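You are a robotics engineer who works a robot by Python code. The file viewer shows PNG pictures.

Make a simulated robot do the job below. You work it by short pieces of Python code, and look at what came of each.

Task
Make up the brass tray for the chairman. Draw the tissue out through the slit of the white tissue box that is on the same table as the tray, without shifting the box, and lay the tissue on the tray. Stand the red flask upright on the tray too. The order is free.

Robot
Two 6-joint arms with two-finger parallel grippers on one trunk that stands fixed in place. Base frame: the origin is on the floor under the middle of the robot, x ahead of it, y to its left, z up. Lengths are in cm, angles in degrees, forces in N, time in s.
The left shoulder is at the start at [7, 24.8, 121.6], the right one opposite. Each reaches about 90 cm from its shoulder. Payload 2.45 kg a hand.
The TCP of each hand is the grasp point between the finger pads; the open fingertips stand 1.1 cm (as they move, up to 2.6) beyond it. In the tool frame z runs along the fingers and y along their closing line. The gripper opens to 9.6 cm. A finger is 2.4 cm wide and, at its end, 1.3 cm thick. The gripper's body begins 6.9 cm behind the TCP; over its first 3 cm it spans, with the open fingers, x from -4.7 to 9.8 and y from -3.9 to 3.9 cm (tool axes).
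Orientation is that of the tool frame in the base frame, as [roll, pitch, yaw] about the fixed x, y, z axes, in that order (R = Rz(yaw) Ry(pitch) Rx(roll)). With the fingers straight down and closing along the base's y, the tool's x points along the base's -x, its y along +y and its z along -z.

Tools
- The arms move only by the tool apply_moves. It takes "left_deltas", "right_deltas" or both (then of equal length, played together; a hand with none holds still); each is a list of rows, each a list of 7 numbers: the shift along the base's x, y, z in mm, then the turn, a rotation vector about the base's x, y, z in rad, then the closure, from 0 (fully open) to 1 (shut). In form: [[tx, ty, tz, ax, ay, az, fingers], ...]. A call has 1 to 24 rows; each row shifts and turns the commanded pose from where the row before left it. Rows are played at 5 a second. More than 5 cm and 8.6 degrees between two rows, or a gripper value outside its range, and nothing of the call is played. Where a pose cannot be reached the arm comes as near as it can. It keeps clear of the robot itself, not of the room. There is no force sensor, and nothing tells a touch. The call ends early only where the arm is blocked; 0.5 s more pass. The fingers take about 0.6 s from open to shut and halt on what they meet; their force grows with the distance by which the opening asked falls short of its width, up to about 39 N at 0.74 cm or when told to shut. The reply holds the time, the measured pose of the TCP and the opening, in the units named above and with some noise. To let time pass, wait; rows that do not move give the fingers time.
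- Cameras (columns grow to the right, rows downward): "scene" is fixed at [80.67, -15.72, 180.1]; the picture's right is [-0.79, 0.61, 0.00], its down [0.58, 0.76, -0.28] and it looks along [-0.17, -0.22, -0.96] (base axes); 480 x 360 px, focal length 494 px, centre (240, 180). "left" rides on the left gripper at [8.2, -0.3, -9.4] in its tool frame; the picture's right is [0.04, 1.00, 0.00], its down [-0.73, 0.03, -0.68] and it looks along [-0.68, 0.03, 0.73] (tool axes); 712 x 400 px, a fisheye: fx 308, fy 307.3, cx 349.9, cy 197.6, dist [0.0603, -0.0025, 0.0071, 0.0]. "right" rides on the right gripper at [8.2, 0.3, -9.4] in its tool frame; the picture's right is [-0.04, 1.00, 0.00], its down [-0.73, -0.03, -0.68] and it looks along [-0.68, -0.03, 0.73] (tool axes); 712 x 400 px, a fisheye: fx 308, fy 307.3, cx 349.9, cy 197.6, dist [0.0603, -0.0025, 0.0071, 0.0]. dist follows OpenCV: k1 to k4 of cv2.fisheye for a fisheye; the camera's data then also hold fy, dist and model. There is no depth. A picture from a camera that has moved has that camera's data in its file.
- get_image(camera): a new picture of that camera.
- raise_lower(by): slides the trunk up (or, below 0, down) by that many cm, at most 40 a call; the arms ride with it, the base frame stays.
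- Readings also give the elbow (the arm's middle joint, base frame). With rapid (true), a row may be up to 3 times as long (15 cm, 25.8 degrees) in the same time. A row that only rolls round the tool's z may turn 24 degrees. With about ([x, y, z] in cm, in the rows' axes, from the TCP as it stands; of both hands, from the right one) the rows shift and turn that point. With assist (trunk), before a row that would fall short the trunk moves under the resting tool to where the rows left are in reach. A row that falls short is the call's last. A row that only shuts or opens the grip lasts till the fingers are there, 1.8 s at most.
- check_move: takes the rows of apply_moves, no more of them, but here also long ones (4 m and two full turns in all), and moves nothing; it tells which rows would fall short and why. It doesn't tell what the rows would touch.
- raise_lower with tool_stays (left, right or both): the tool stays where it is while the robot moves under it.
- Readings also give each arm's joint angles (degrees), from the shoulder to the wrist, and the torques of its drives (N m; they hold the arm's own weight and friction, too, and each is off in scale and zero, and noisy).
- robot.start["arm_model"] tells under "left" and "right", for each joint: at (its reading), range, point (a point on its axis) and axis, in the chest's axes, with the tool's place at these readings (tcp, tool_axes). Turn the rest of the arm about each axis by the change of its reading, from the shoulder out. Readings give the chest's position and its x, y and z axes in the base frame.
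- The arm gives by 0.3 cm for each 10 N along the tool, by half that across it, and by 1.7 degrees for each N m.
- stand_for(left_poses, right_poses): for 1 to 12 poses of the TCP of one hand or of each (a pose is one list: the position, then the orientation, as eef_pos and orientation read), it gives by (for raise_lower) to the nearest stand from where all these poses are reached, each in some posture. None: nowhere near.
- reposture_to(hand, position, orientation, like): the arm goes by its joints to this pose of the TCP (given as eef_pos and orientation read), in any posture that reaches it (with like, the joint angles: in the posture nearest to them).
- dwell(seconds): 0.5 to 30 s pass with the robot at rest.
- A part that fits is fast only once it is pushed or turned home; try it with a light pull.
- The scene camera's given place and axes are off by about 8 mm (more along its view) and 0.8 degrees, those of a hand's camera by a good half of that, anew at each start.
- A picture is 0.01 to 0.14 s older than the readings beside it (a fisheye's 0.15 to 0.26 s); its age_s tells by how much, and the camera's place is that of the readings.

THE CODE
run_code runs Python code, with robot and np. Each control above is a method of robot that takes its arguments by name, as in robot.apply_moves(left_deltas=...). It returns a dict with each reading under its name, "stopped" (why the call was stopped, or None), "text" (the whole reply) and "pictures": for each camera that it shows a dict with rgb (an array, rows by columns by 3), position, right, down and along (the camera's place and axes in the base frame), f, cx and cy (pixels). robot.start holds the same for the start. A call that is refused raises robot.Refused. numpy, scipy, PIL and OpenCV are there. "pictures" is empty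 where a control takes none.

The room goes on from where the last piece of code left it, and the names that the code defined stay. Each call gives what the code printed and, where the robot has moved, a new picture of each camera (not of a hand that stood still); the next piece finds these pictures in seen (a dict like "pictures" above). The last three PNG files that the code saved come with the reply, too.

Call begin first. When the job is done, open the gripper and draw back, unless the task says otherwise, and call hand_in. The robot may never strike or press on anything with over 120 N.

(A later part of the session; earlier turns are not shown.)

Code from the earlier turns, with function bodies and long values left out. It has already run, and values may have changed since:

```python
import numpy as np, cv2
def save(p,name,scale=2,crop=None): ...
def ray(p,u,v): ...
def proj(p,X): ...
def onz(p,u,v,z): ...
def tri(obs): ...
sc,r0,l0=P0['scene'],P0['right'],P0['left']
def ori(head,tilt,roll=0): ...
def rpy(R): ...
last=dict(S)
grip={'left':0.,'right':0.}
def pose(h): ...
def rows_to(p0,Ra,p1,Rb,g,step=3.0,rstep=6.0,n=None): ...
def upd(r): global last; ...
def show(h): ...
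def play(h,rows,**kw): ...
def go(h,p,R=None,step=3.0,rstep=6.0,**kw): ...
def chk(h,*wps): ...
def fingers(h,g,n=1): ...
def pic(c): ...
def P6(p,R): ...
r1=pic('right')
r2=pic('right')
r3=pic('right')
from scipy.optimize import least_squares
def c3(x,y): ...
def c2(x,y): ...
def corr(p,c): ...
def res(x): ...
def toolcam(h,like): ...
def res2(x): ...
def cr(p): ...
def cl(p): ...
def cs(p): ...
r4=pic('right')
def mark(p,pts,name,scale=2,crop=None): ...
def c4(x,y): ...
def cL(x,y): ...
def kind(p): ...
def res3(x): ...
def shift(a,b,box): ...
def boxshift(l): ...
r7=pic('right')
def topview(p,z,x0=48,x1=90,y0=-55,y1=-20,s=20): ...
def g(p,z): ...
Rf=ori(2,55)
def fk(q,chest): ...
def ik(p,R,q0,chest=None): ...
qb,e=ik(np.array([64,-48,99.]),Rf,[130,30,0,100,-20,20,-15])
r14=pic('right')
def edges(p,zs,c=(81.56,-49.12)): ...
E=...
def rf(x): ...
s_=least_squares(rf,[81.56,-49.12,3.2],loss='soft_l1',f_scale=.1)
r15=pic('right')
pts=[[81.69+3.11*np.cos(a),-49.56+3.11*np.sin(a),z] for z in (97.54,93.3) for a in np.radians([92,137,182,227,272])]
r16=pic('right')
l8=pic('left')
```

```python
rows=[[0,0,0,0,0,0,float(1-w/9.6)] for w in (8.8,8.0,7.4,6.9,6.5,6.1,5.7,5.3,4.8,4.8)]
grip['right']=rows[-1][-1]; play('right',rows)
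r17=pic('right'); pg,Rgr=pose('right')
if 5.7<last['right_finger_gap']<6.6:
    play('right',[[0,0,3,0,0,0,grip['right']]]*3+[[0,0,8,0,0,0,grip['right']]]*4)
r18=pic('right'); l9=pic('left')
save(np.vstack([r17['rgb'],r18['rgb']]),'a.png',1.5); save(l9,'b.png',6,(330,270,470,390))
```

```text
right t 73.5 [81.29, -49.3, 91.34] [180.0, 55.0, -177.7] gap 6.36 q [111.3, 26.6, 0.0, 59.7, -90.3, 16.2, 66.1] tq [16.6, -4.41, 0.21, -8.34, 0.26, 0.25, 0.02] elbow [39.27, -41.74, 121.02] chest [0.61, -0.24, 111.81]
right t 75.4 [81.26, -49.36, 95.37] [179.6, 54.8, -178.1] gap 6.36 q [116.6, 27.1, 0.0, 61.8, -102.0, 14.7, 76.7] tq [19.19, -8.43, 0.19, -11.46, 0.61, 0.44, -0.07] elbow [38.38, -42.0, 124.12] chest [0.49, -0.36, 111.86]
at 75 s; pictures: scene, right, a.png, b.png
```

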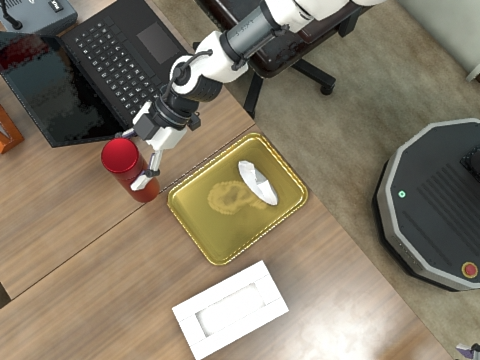

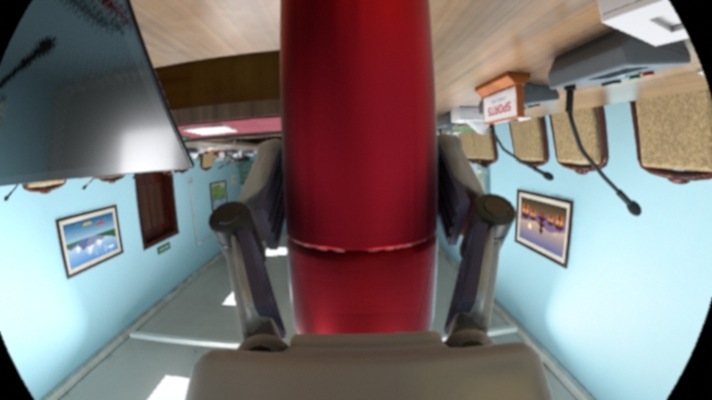

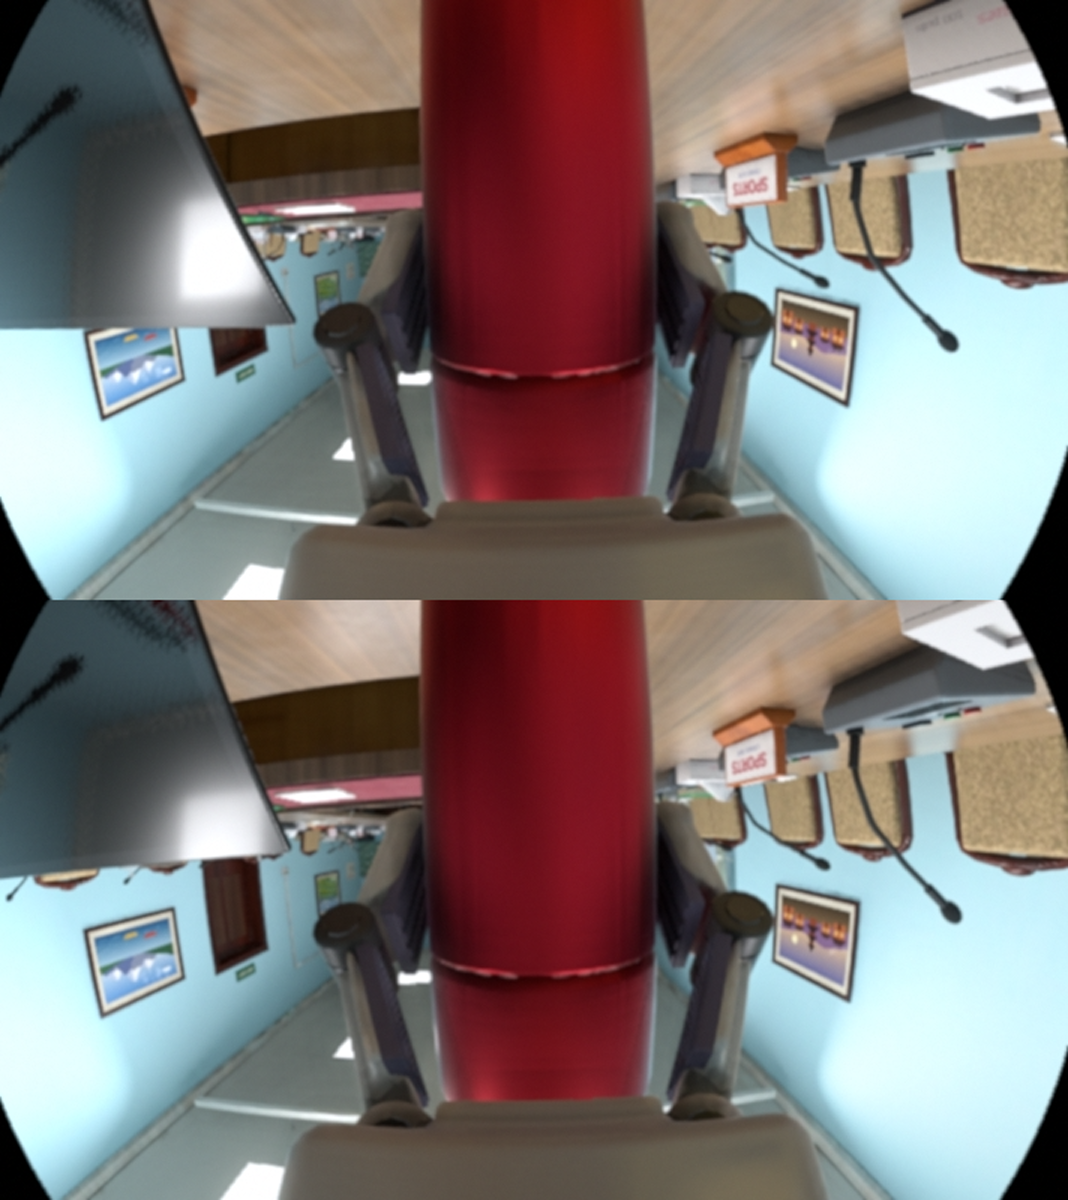

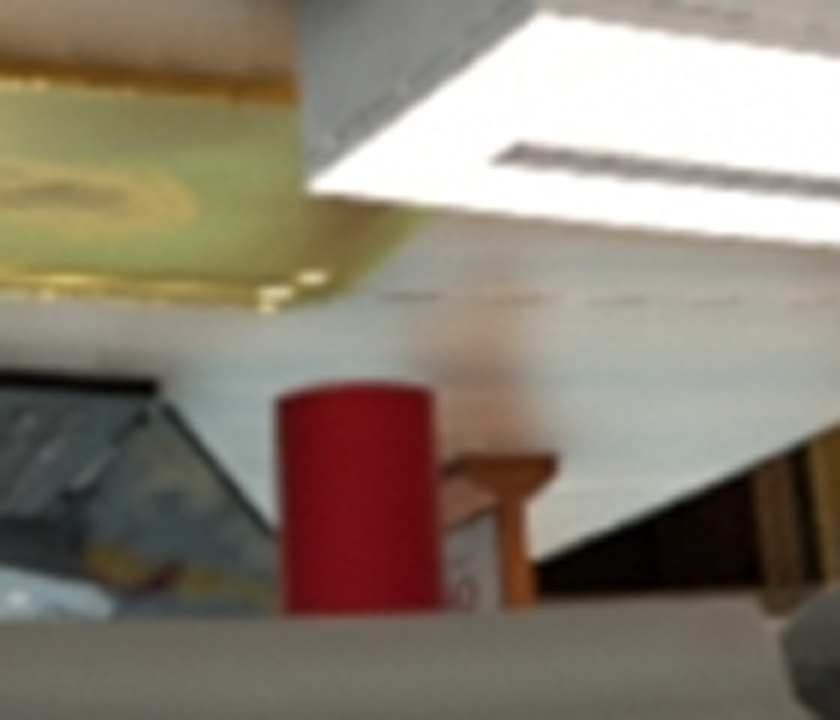

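```python
Rp=ori(2.3,55)
go('right',[71.4,-36.6,95.4],Rp,step=1.2)
go('right',[71.4,-36.6,92.6],Rp,step=0.7)
r19=pic('right'); l10=pic('left'); s10=pic('scene')
save(l10,'b.png',7,(260,265,400,385)); save(s10,'c.png',4,(140,90,360,290))
print(shift(r18,r19,(300,225,430,275)))
```

```text
right t 79.2 [71.43, -36.56, 95.28] [-179.9, 55.2, -177.5] gap 6.36 q [131.3, 20.7, 0.0, 101.0, -16.0, 24.6, -7.0] tq [16.88, -7.47, 0.07, -8.86, -0.21, 1.55, -0.06] elbow [35.51, -38.17, 132.76] chest [0.46, -0.31, 111.86]
right t 80.6 [71.33, -36.58, 92.65] [-179.9, 55.2, -177.5] gap 6.36 q [127.7, 20.6, 0.0, 100.4, -17.1, 27.5, -6.0] tq [17.44, -7.25, 0.12, -8.53, -0.33, 1.57, -0.07] elbow [36.82, -38.25, 130.83] chest [0.46, -0.31, 111.86]
(array([-0.01, -0.04], dtype=float32), 0.972)
at 81 s; pictures: scene, right, b.png, c.png
```

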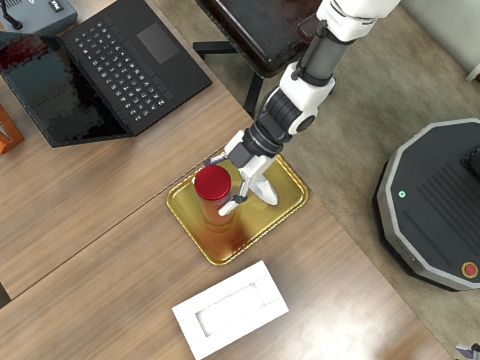

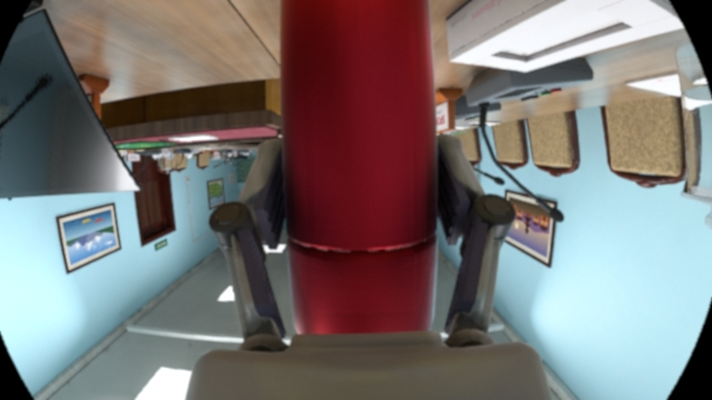

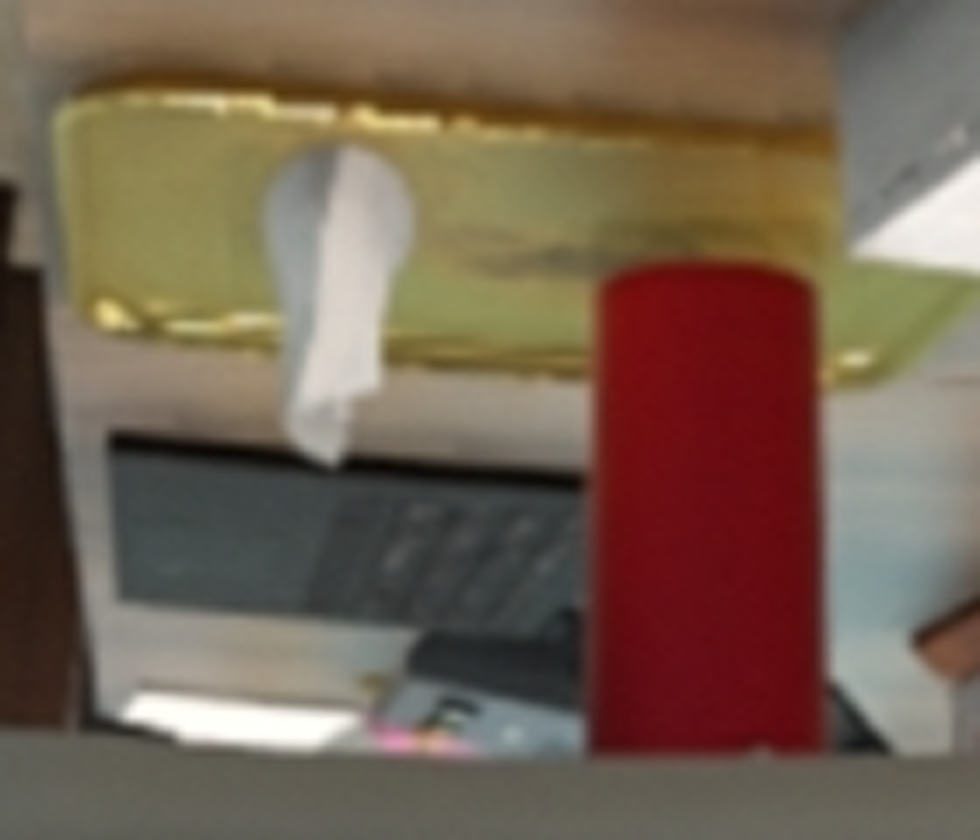

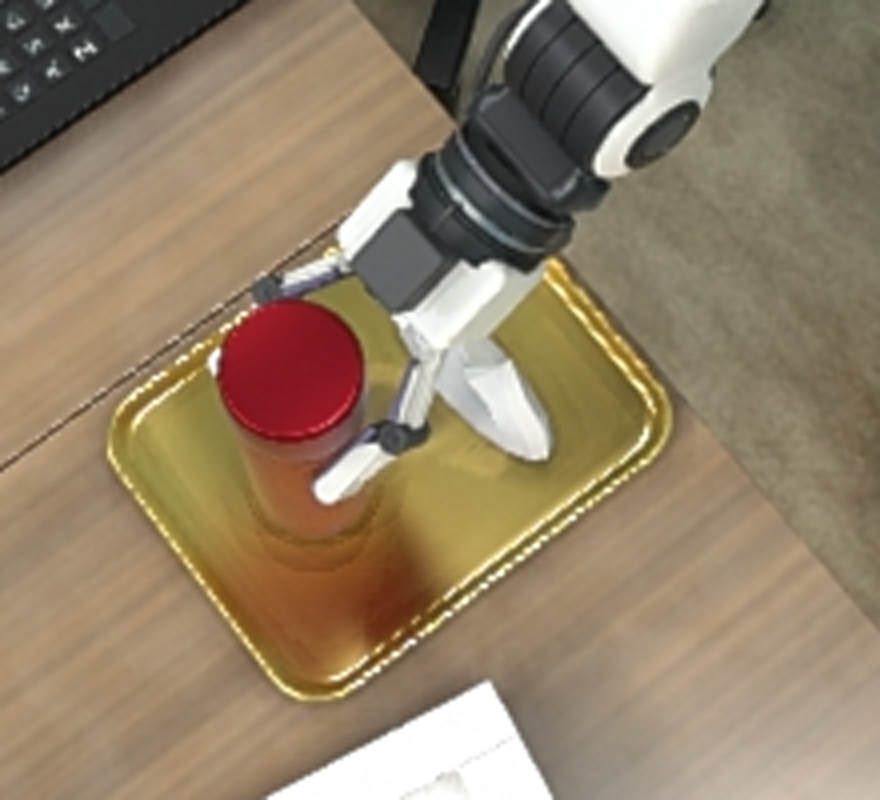

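```python
play('right',[[0,0,-2.5,0,0,0,grip['right']]]*2)
for i in range(7):
    play('right',[[0,0,-1.5,0,0,0,grip['right']]])
    if last['right_joint torques'][5]<1.0: break
r20=pic('right'); print(shift(r18,r20,(300,225,430,275)))
l11=pic('left'); save(l11,'b.png',7,(260,265,400,385))
```

```text
right t 81.4 [71.48, -36.71, 92.15] [-179.9, 55.1, -177.6] gap 6.36 q [127.2, 20.6, 0.0, 100.2, -17.4, 27.8, -5.7] tq [17.66, -6.01, 0.11, -7.99, -0.3, 1.53, -0.07] elbow [36.91, -37.88, 130.59] chest [0.48, -0.32, 111.86]
right t 81.9 [71.47, -36.6, 91.92] [-180.0, 55.1, -177.7] gap 6.36 q [126.8, 20.4, 0.0, 100.0, -17.3, 28.0, -5.5] tq [17.6, -6.94, 0.21, -8.31, -0.2, 1.51, -0.08] elbow [37.26, -37.98, 130.1] chest [0.48, -0.31, 111.86]
right t 82.3 [71.48, -36.7, 91.78] [-179.9, 55.1, -177.6] gap 6.36 q [126.7, 20.5, 0.0, 100.0, -17.5, 28.0, -5.5] tq [17.18, -6.02, 0.1, -8.48, -0.31, 1.57, -0.02] elbow [37.06, -37.78, 130.61] chest [0.46, -0.31, 111.86]
right t 82.7 [71.35, -36.58, 91.73] [-179.9, 55.0, -177.7] gap 6.36 q [126.5, 20.4, 0.0, 100.1, -17.3, 28.3, -5.5] tq [17.47, -6.88, 0.07, -8.16, -0.27, 1.51, -0.04] elbow [37.16, -37.99, 130.14] chest [0.69, -0.09, 111.8]
right t 83.1 [71.37, -36.56, 91.72] [-179.8, 55.2, -177.6] gap 6.36 q [126.4, 20.3, 0.0, 100.0, -17.3, 28.3, -5.5] tq [15.61, -6.4, 0.03, -7.28, -0.11, 1.21, -0.07] elbow [37.1, -37.64, 130.32] chest [0.66, -0.08, 111.8]
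right t 83.5 [71.35, -36.59, 91.73] [-179.9, 55.1, -177.7] gap 6.36 q [126.3, 20.5, 0.0, 99.8, -17.8, 28.2, -5.1] tq [13.9, -4.78, 0.19, -5.68, -0.08, 0.72, -0.08] elbow [36.9, -37.81, 130.25] chest [0.48, -0.07, 111.77]
(array([-0.22, -0.02], dtype=float32), 0.979)
at 84 s; pictures: scene, right, b.png
```

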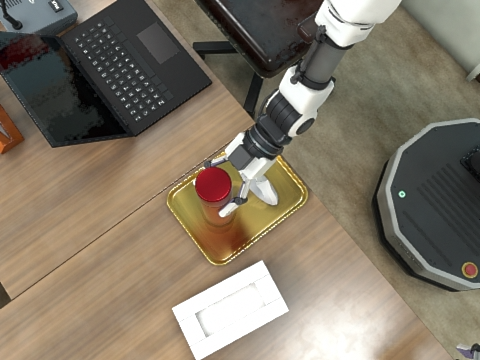

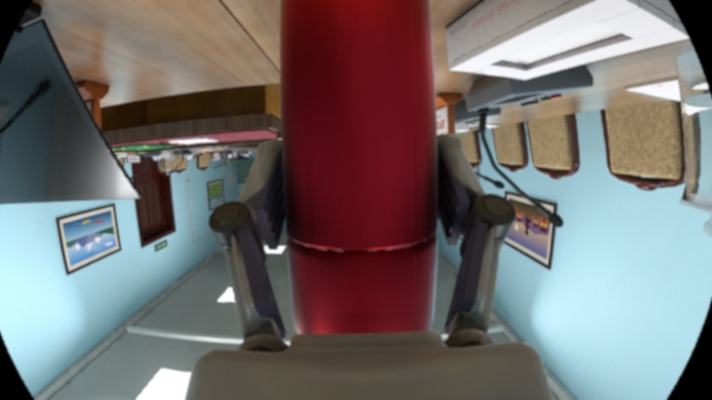

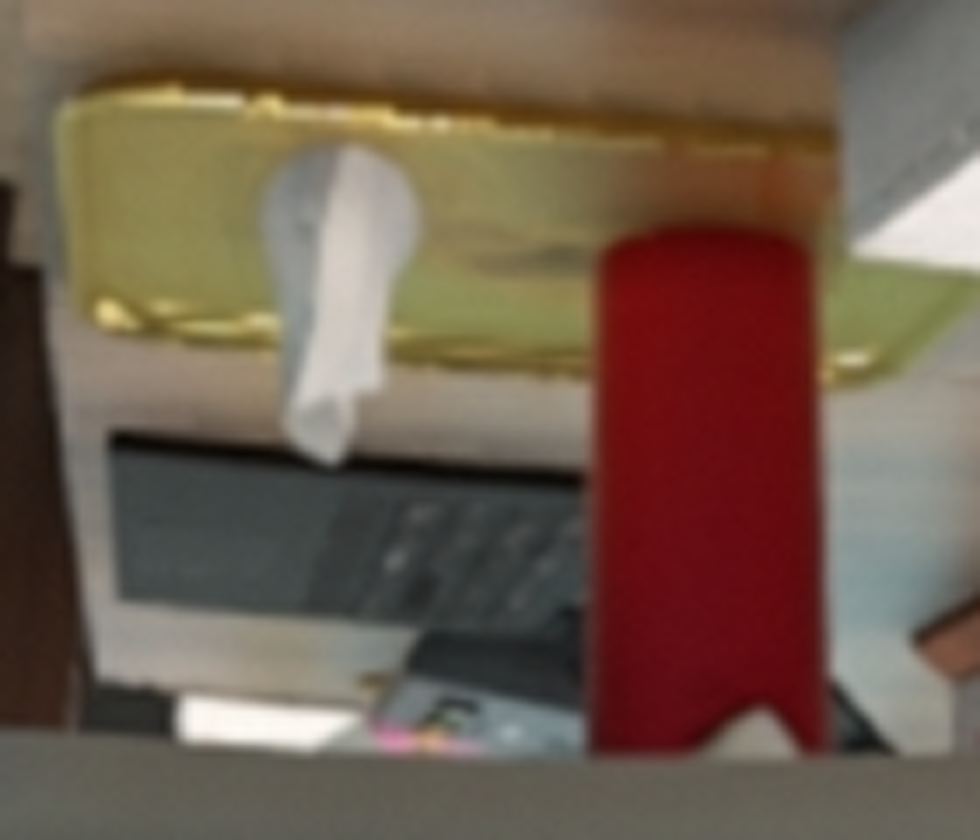

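```python
rows=[[0,0,0,0,0,0,float(1-w/9.6)] for w in (5.6,6.0,6.4,6.8,7.3,8.0,8.8,9.6,9.6)]
grip['right']=0.; play('right',rows)
r21=pic('right'); save(r21,'a.png',1.5)
if last['right_finger_gap']>9.3:
    go('right',[63.5,-36.9,96.5],Rp,step=1.2)
    go('right',[54,-38,102],ori(0,50),step=2.5)
```

```text
right t 86.5 [71.38, -36.68, 91.26] [-179.8, 55.1, -177.7] gap 9.61 q [125.9, 20.4, 0.0, 99.6, -17.8, 28.5, -5.1] tq [15.22, -5.55, 0.19, -6.2, -0.16, 0.82, -0.05] elbow [37.55, -38.09, 130.02] chest [0.5, -0.11, 111.76]
right t 89.3 [63.52, -37.13, 96.68] [-179.8, 55.1, -177.7] gap 9.61 q [140.4, 29.5, 0.0, 117.5, -7.7, 31.1, -24.2] tq [12.19, -8.76, 0.13, -5.53, -0.51, 0.73, -0.07] elbow [30.04, -43.21, 135.05] chest [0.53, -0.08, 111.82]
right t 90.8 [54.02, -37.66, 101.85] [-179.7, 49.9, -179.5] gap 9.61 q [160.8, 43.4, 0.0, 133.0, 28.2, 30.7, -66.5] tq [8.67, -13.47, 0.14, -4.33, -0.85, 0.38, 0.01] elbow [19.0, -50.64, 136.48] chest [0.53, -0.07, 111.82]
at 91 s; pictures: scene, right, a.png
```

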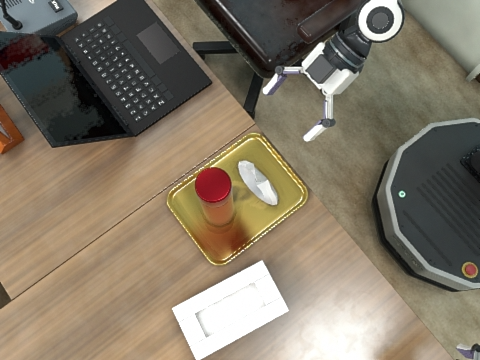

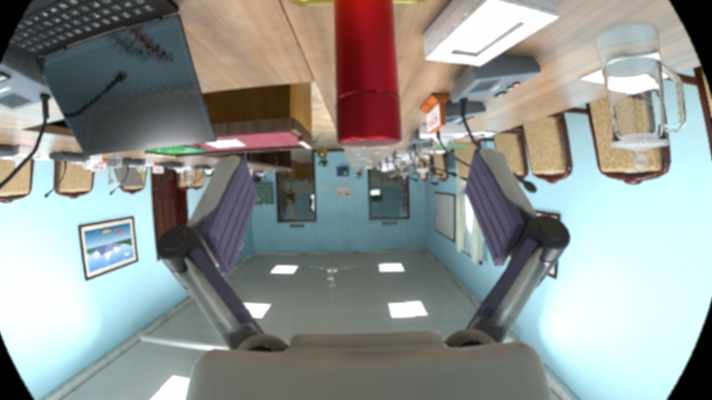

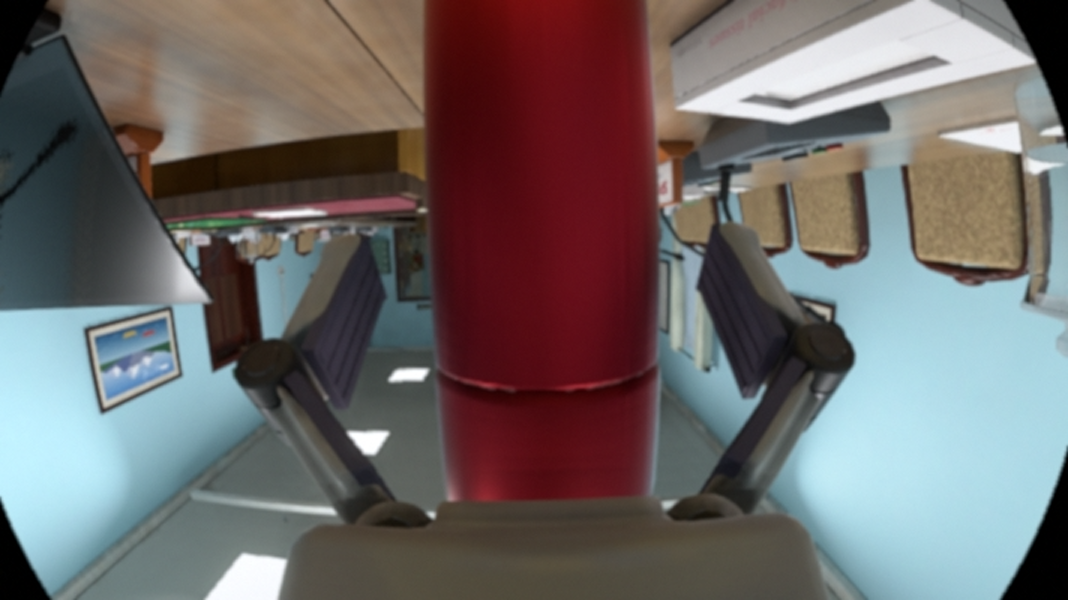

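```python
upd(robot.dwell(seconds=3))
lf=pic('left'); save(np.ascontiguousarray(lf['rgb'][250:375,255:520][::-1,::-1]),'b.png',5)
go('left',[56,20,104],ori(-45,5))
sf=pic('scene')
for nm,b in (('box',(165,255,295,358)),('tray near rim',(262,130,315,160)),('tray far-left',(195,240,235,270)),('laptop',(60,10,170,130))): print(nm,shift(sc,sf,b))
save(np.hstack([sc['rgb'],sf['rgb']]),'a.png',1.6); save(sf,'c.png',4,(140,110,340,360))
```

```text
left t 95.6 [56.11, 20.07, 103.83] [-179.9, 5.1, 135.3] gap 9.61 q [149.3, -5.3, 0.0, 99.6, 11.2, -46.2, -49.3] tq [19.39, 2.14, 0.44, -5.85, 0.06, 0.19, -0.07] elbow [28.68, 21.27, 142.27] chest [0.36, -0.03, 111.67]
box (array([-0.  ,  0.01], dtype=float32), 0.948)
tray near rim fail
tray far-left fail
laptop (array([-0.01,  0.02], dtype=float32), 0.999)
at 96 s; pictures: scene, left, b.png, a.png, c.png
```

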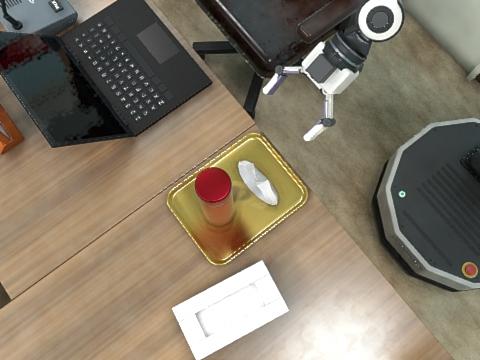

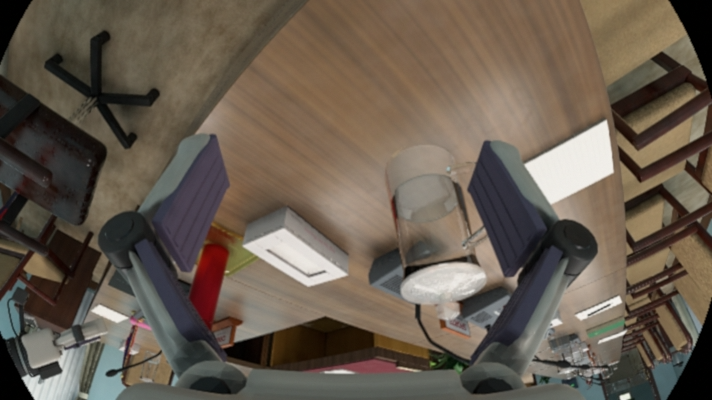

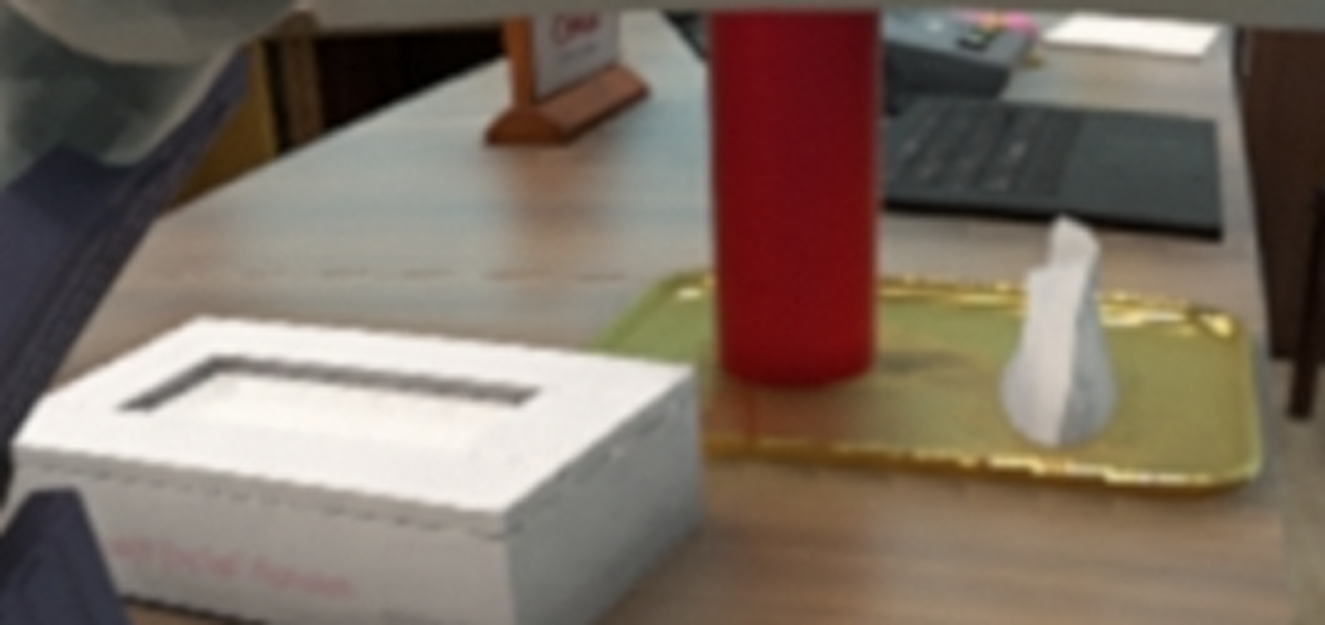

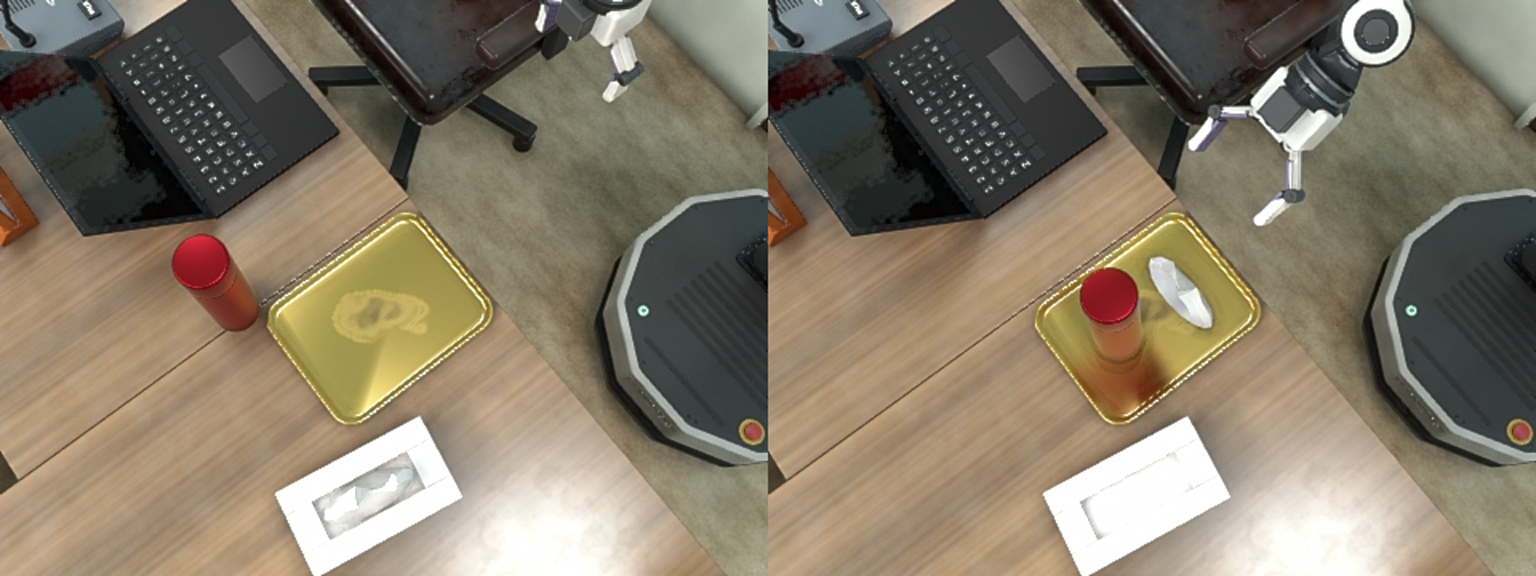

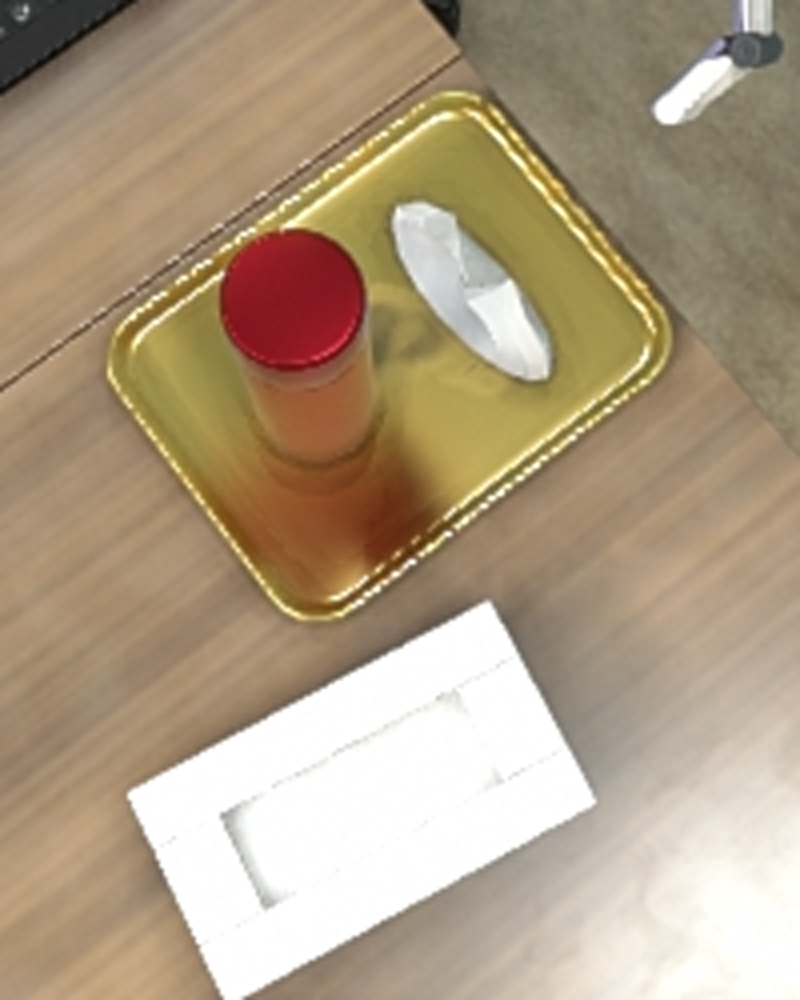

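Request:
hand_in()

```text
Handed in.
```

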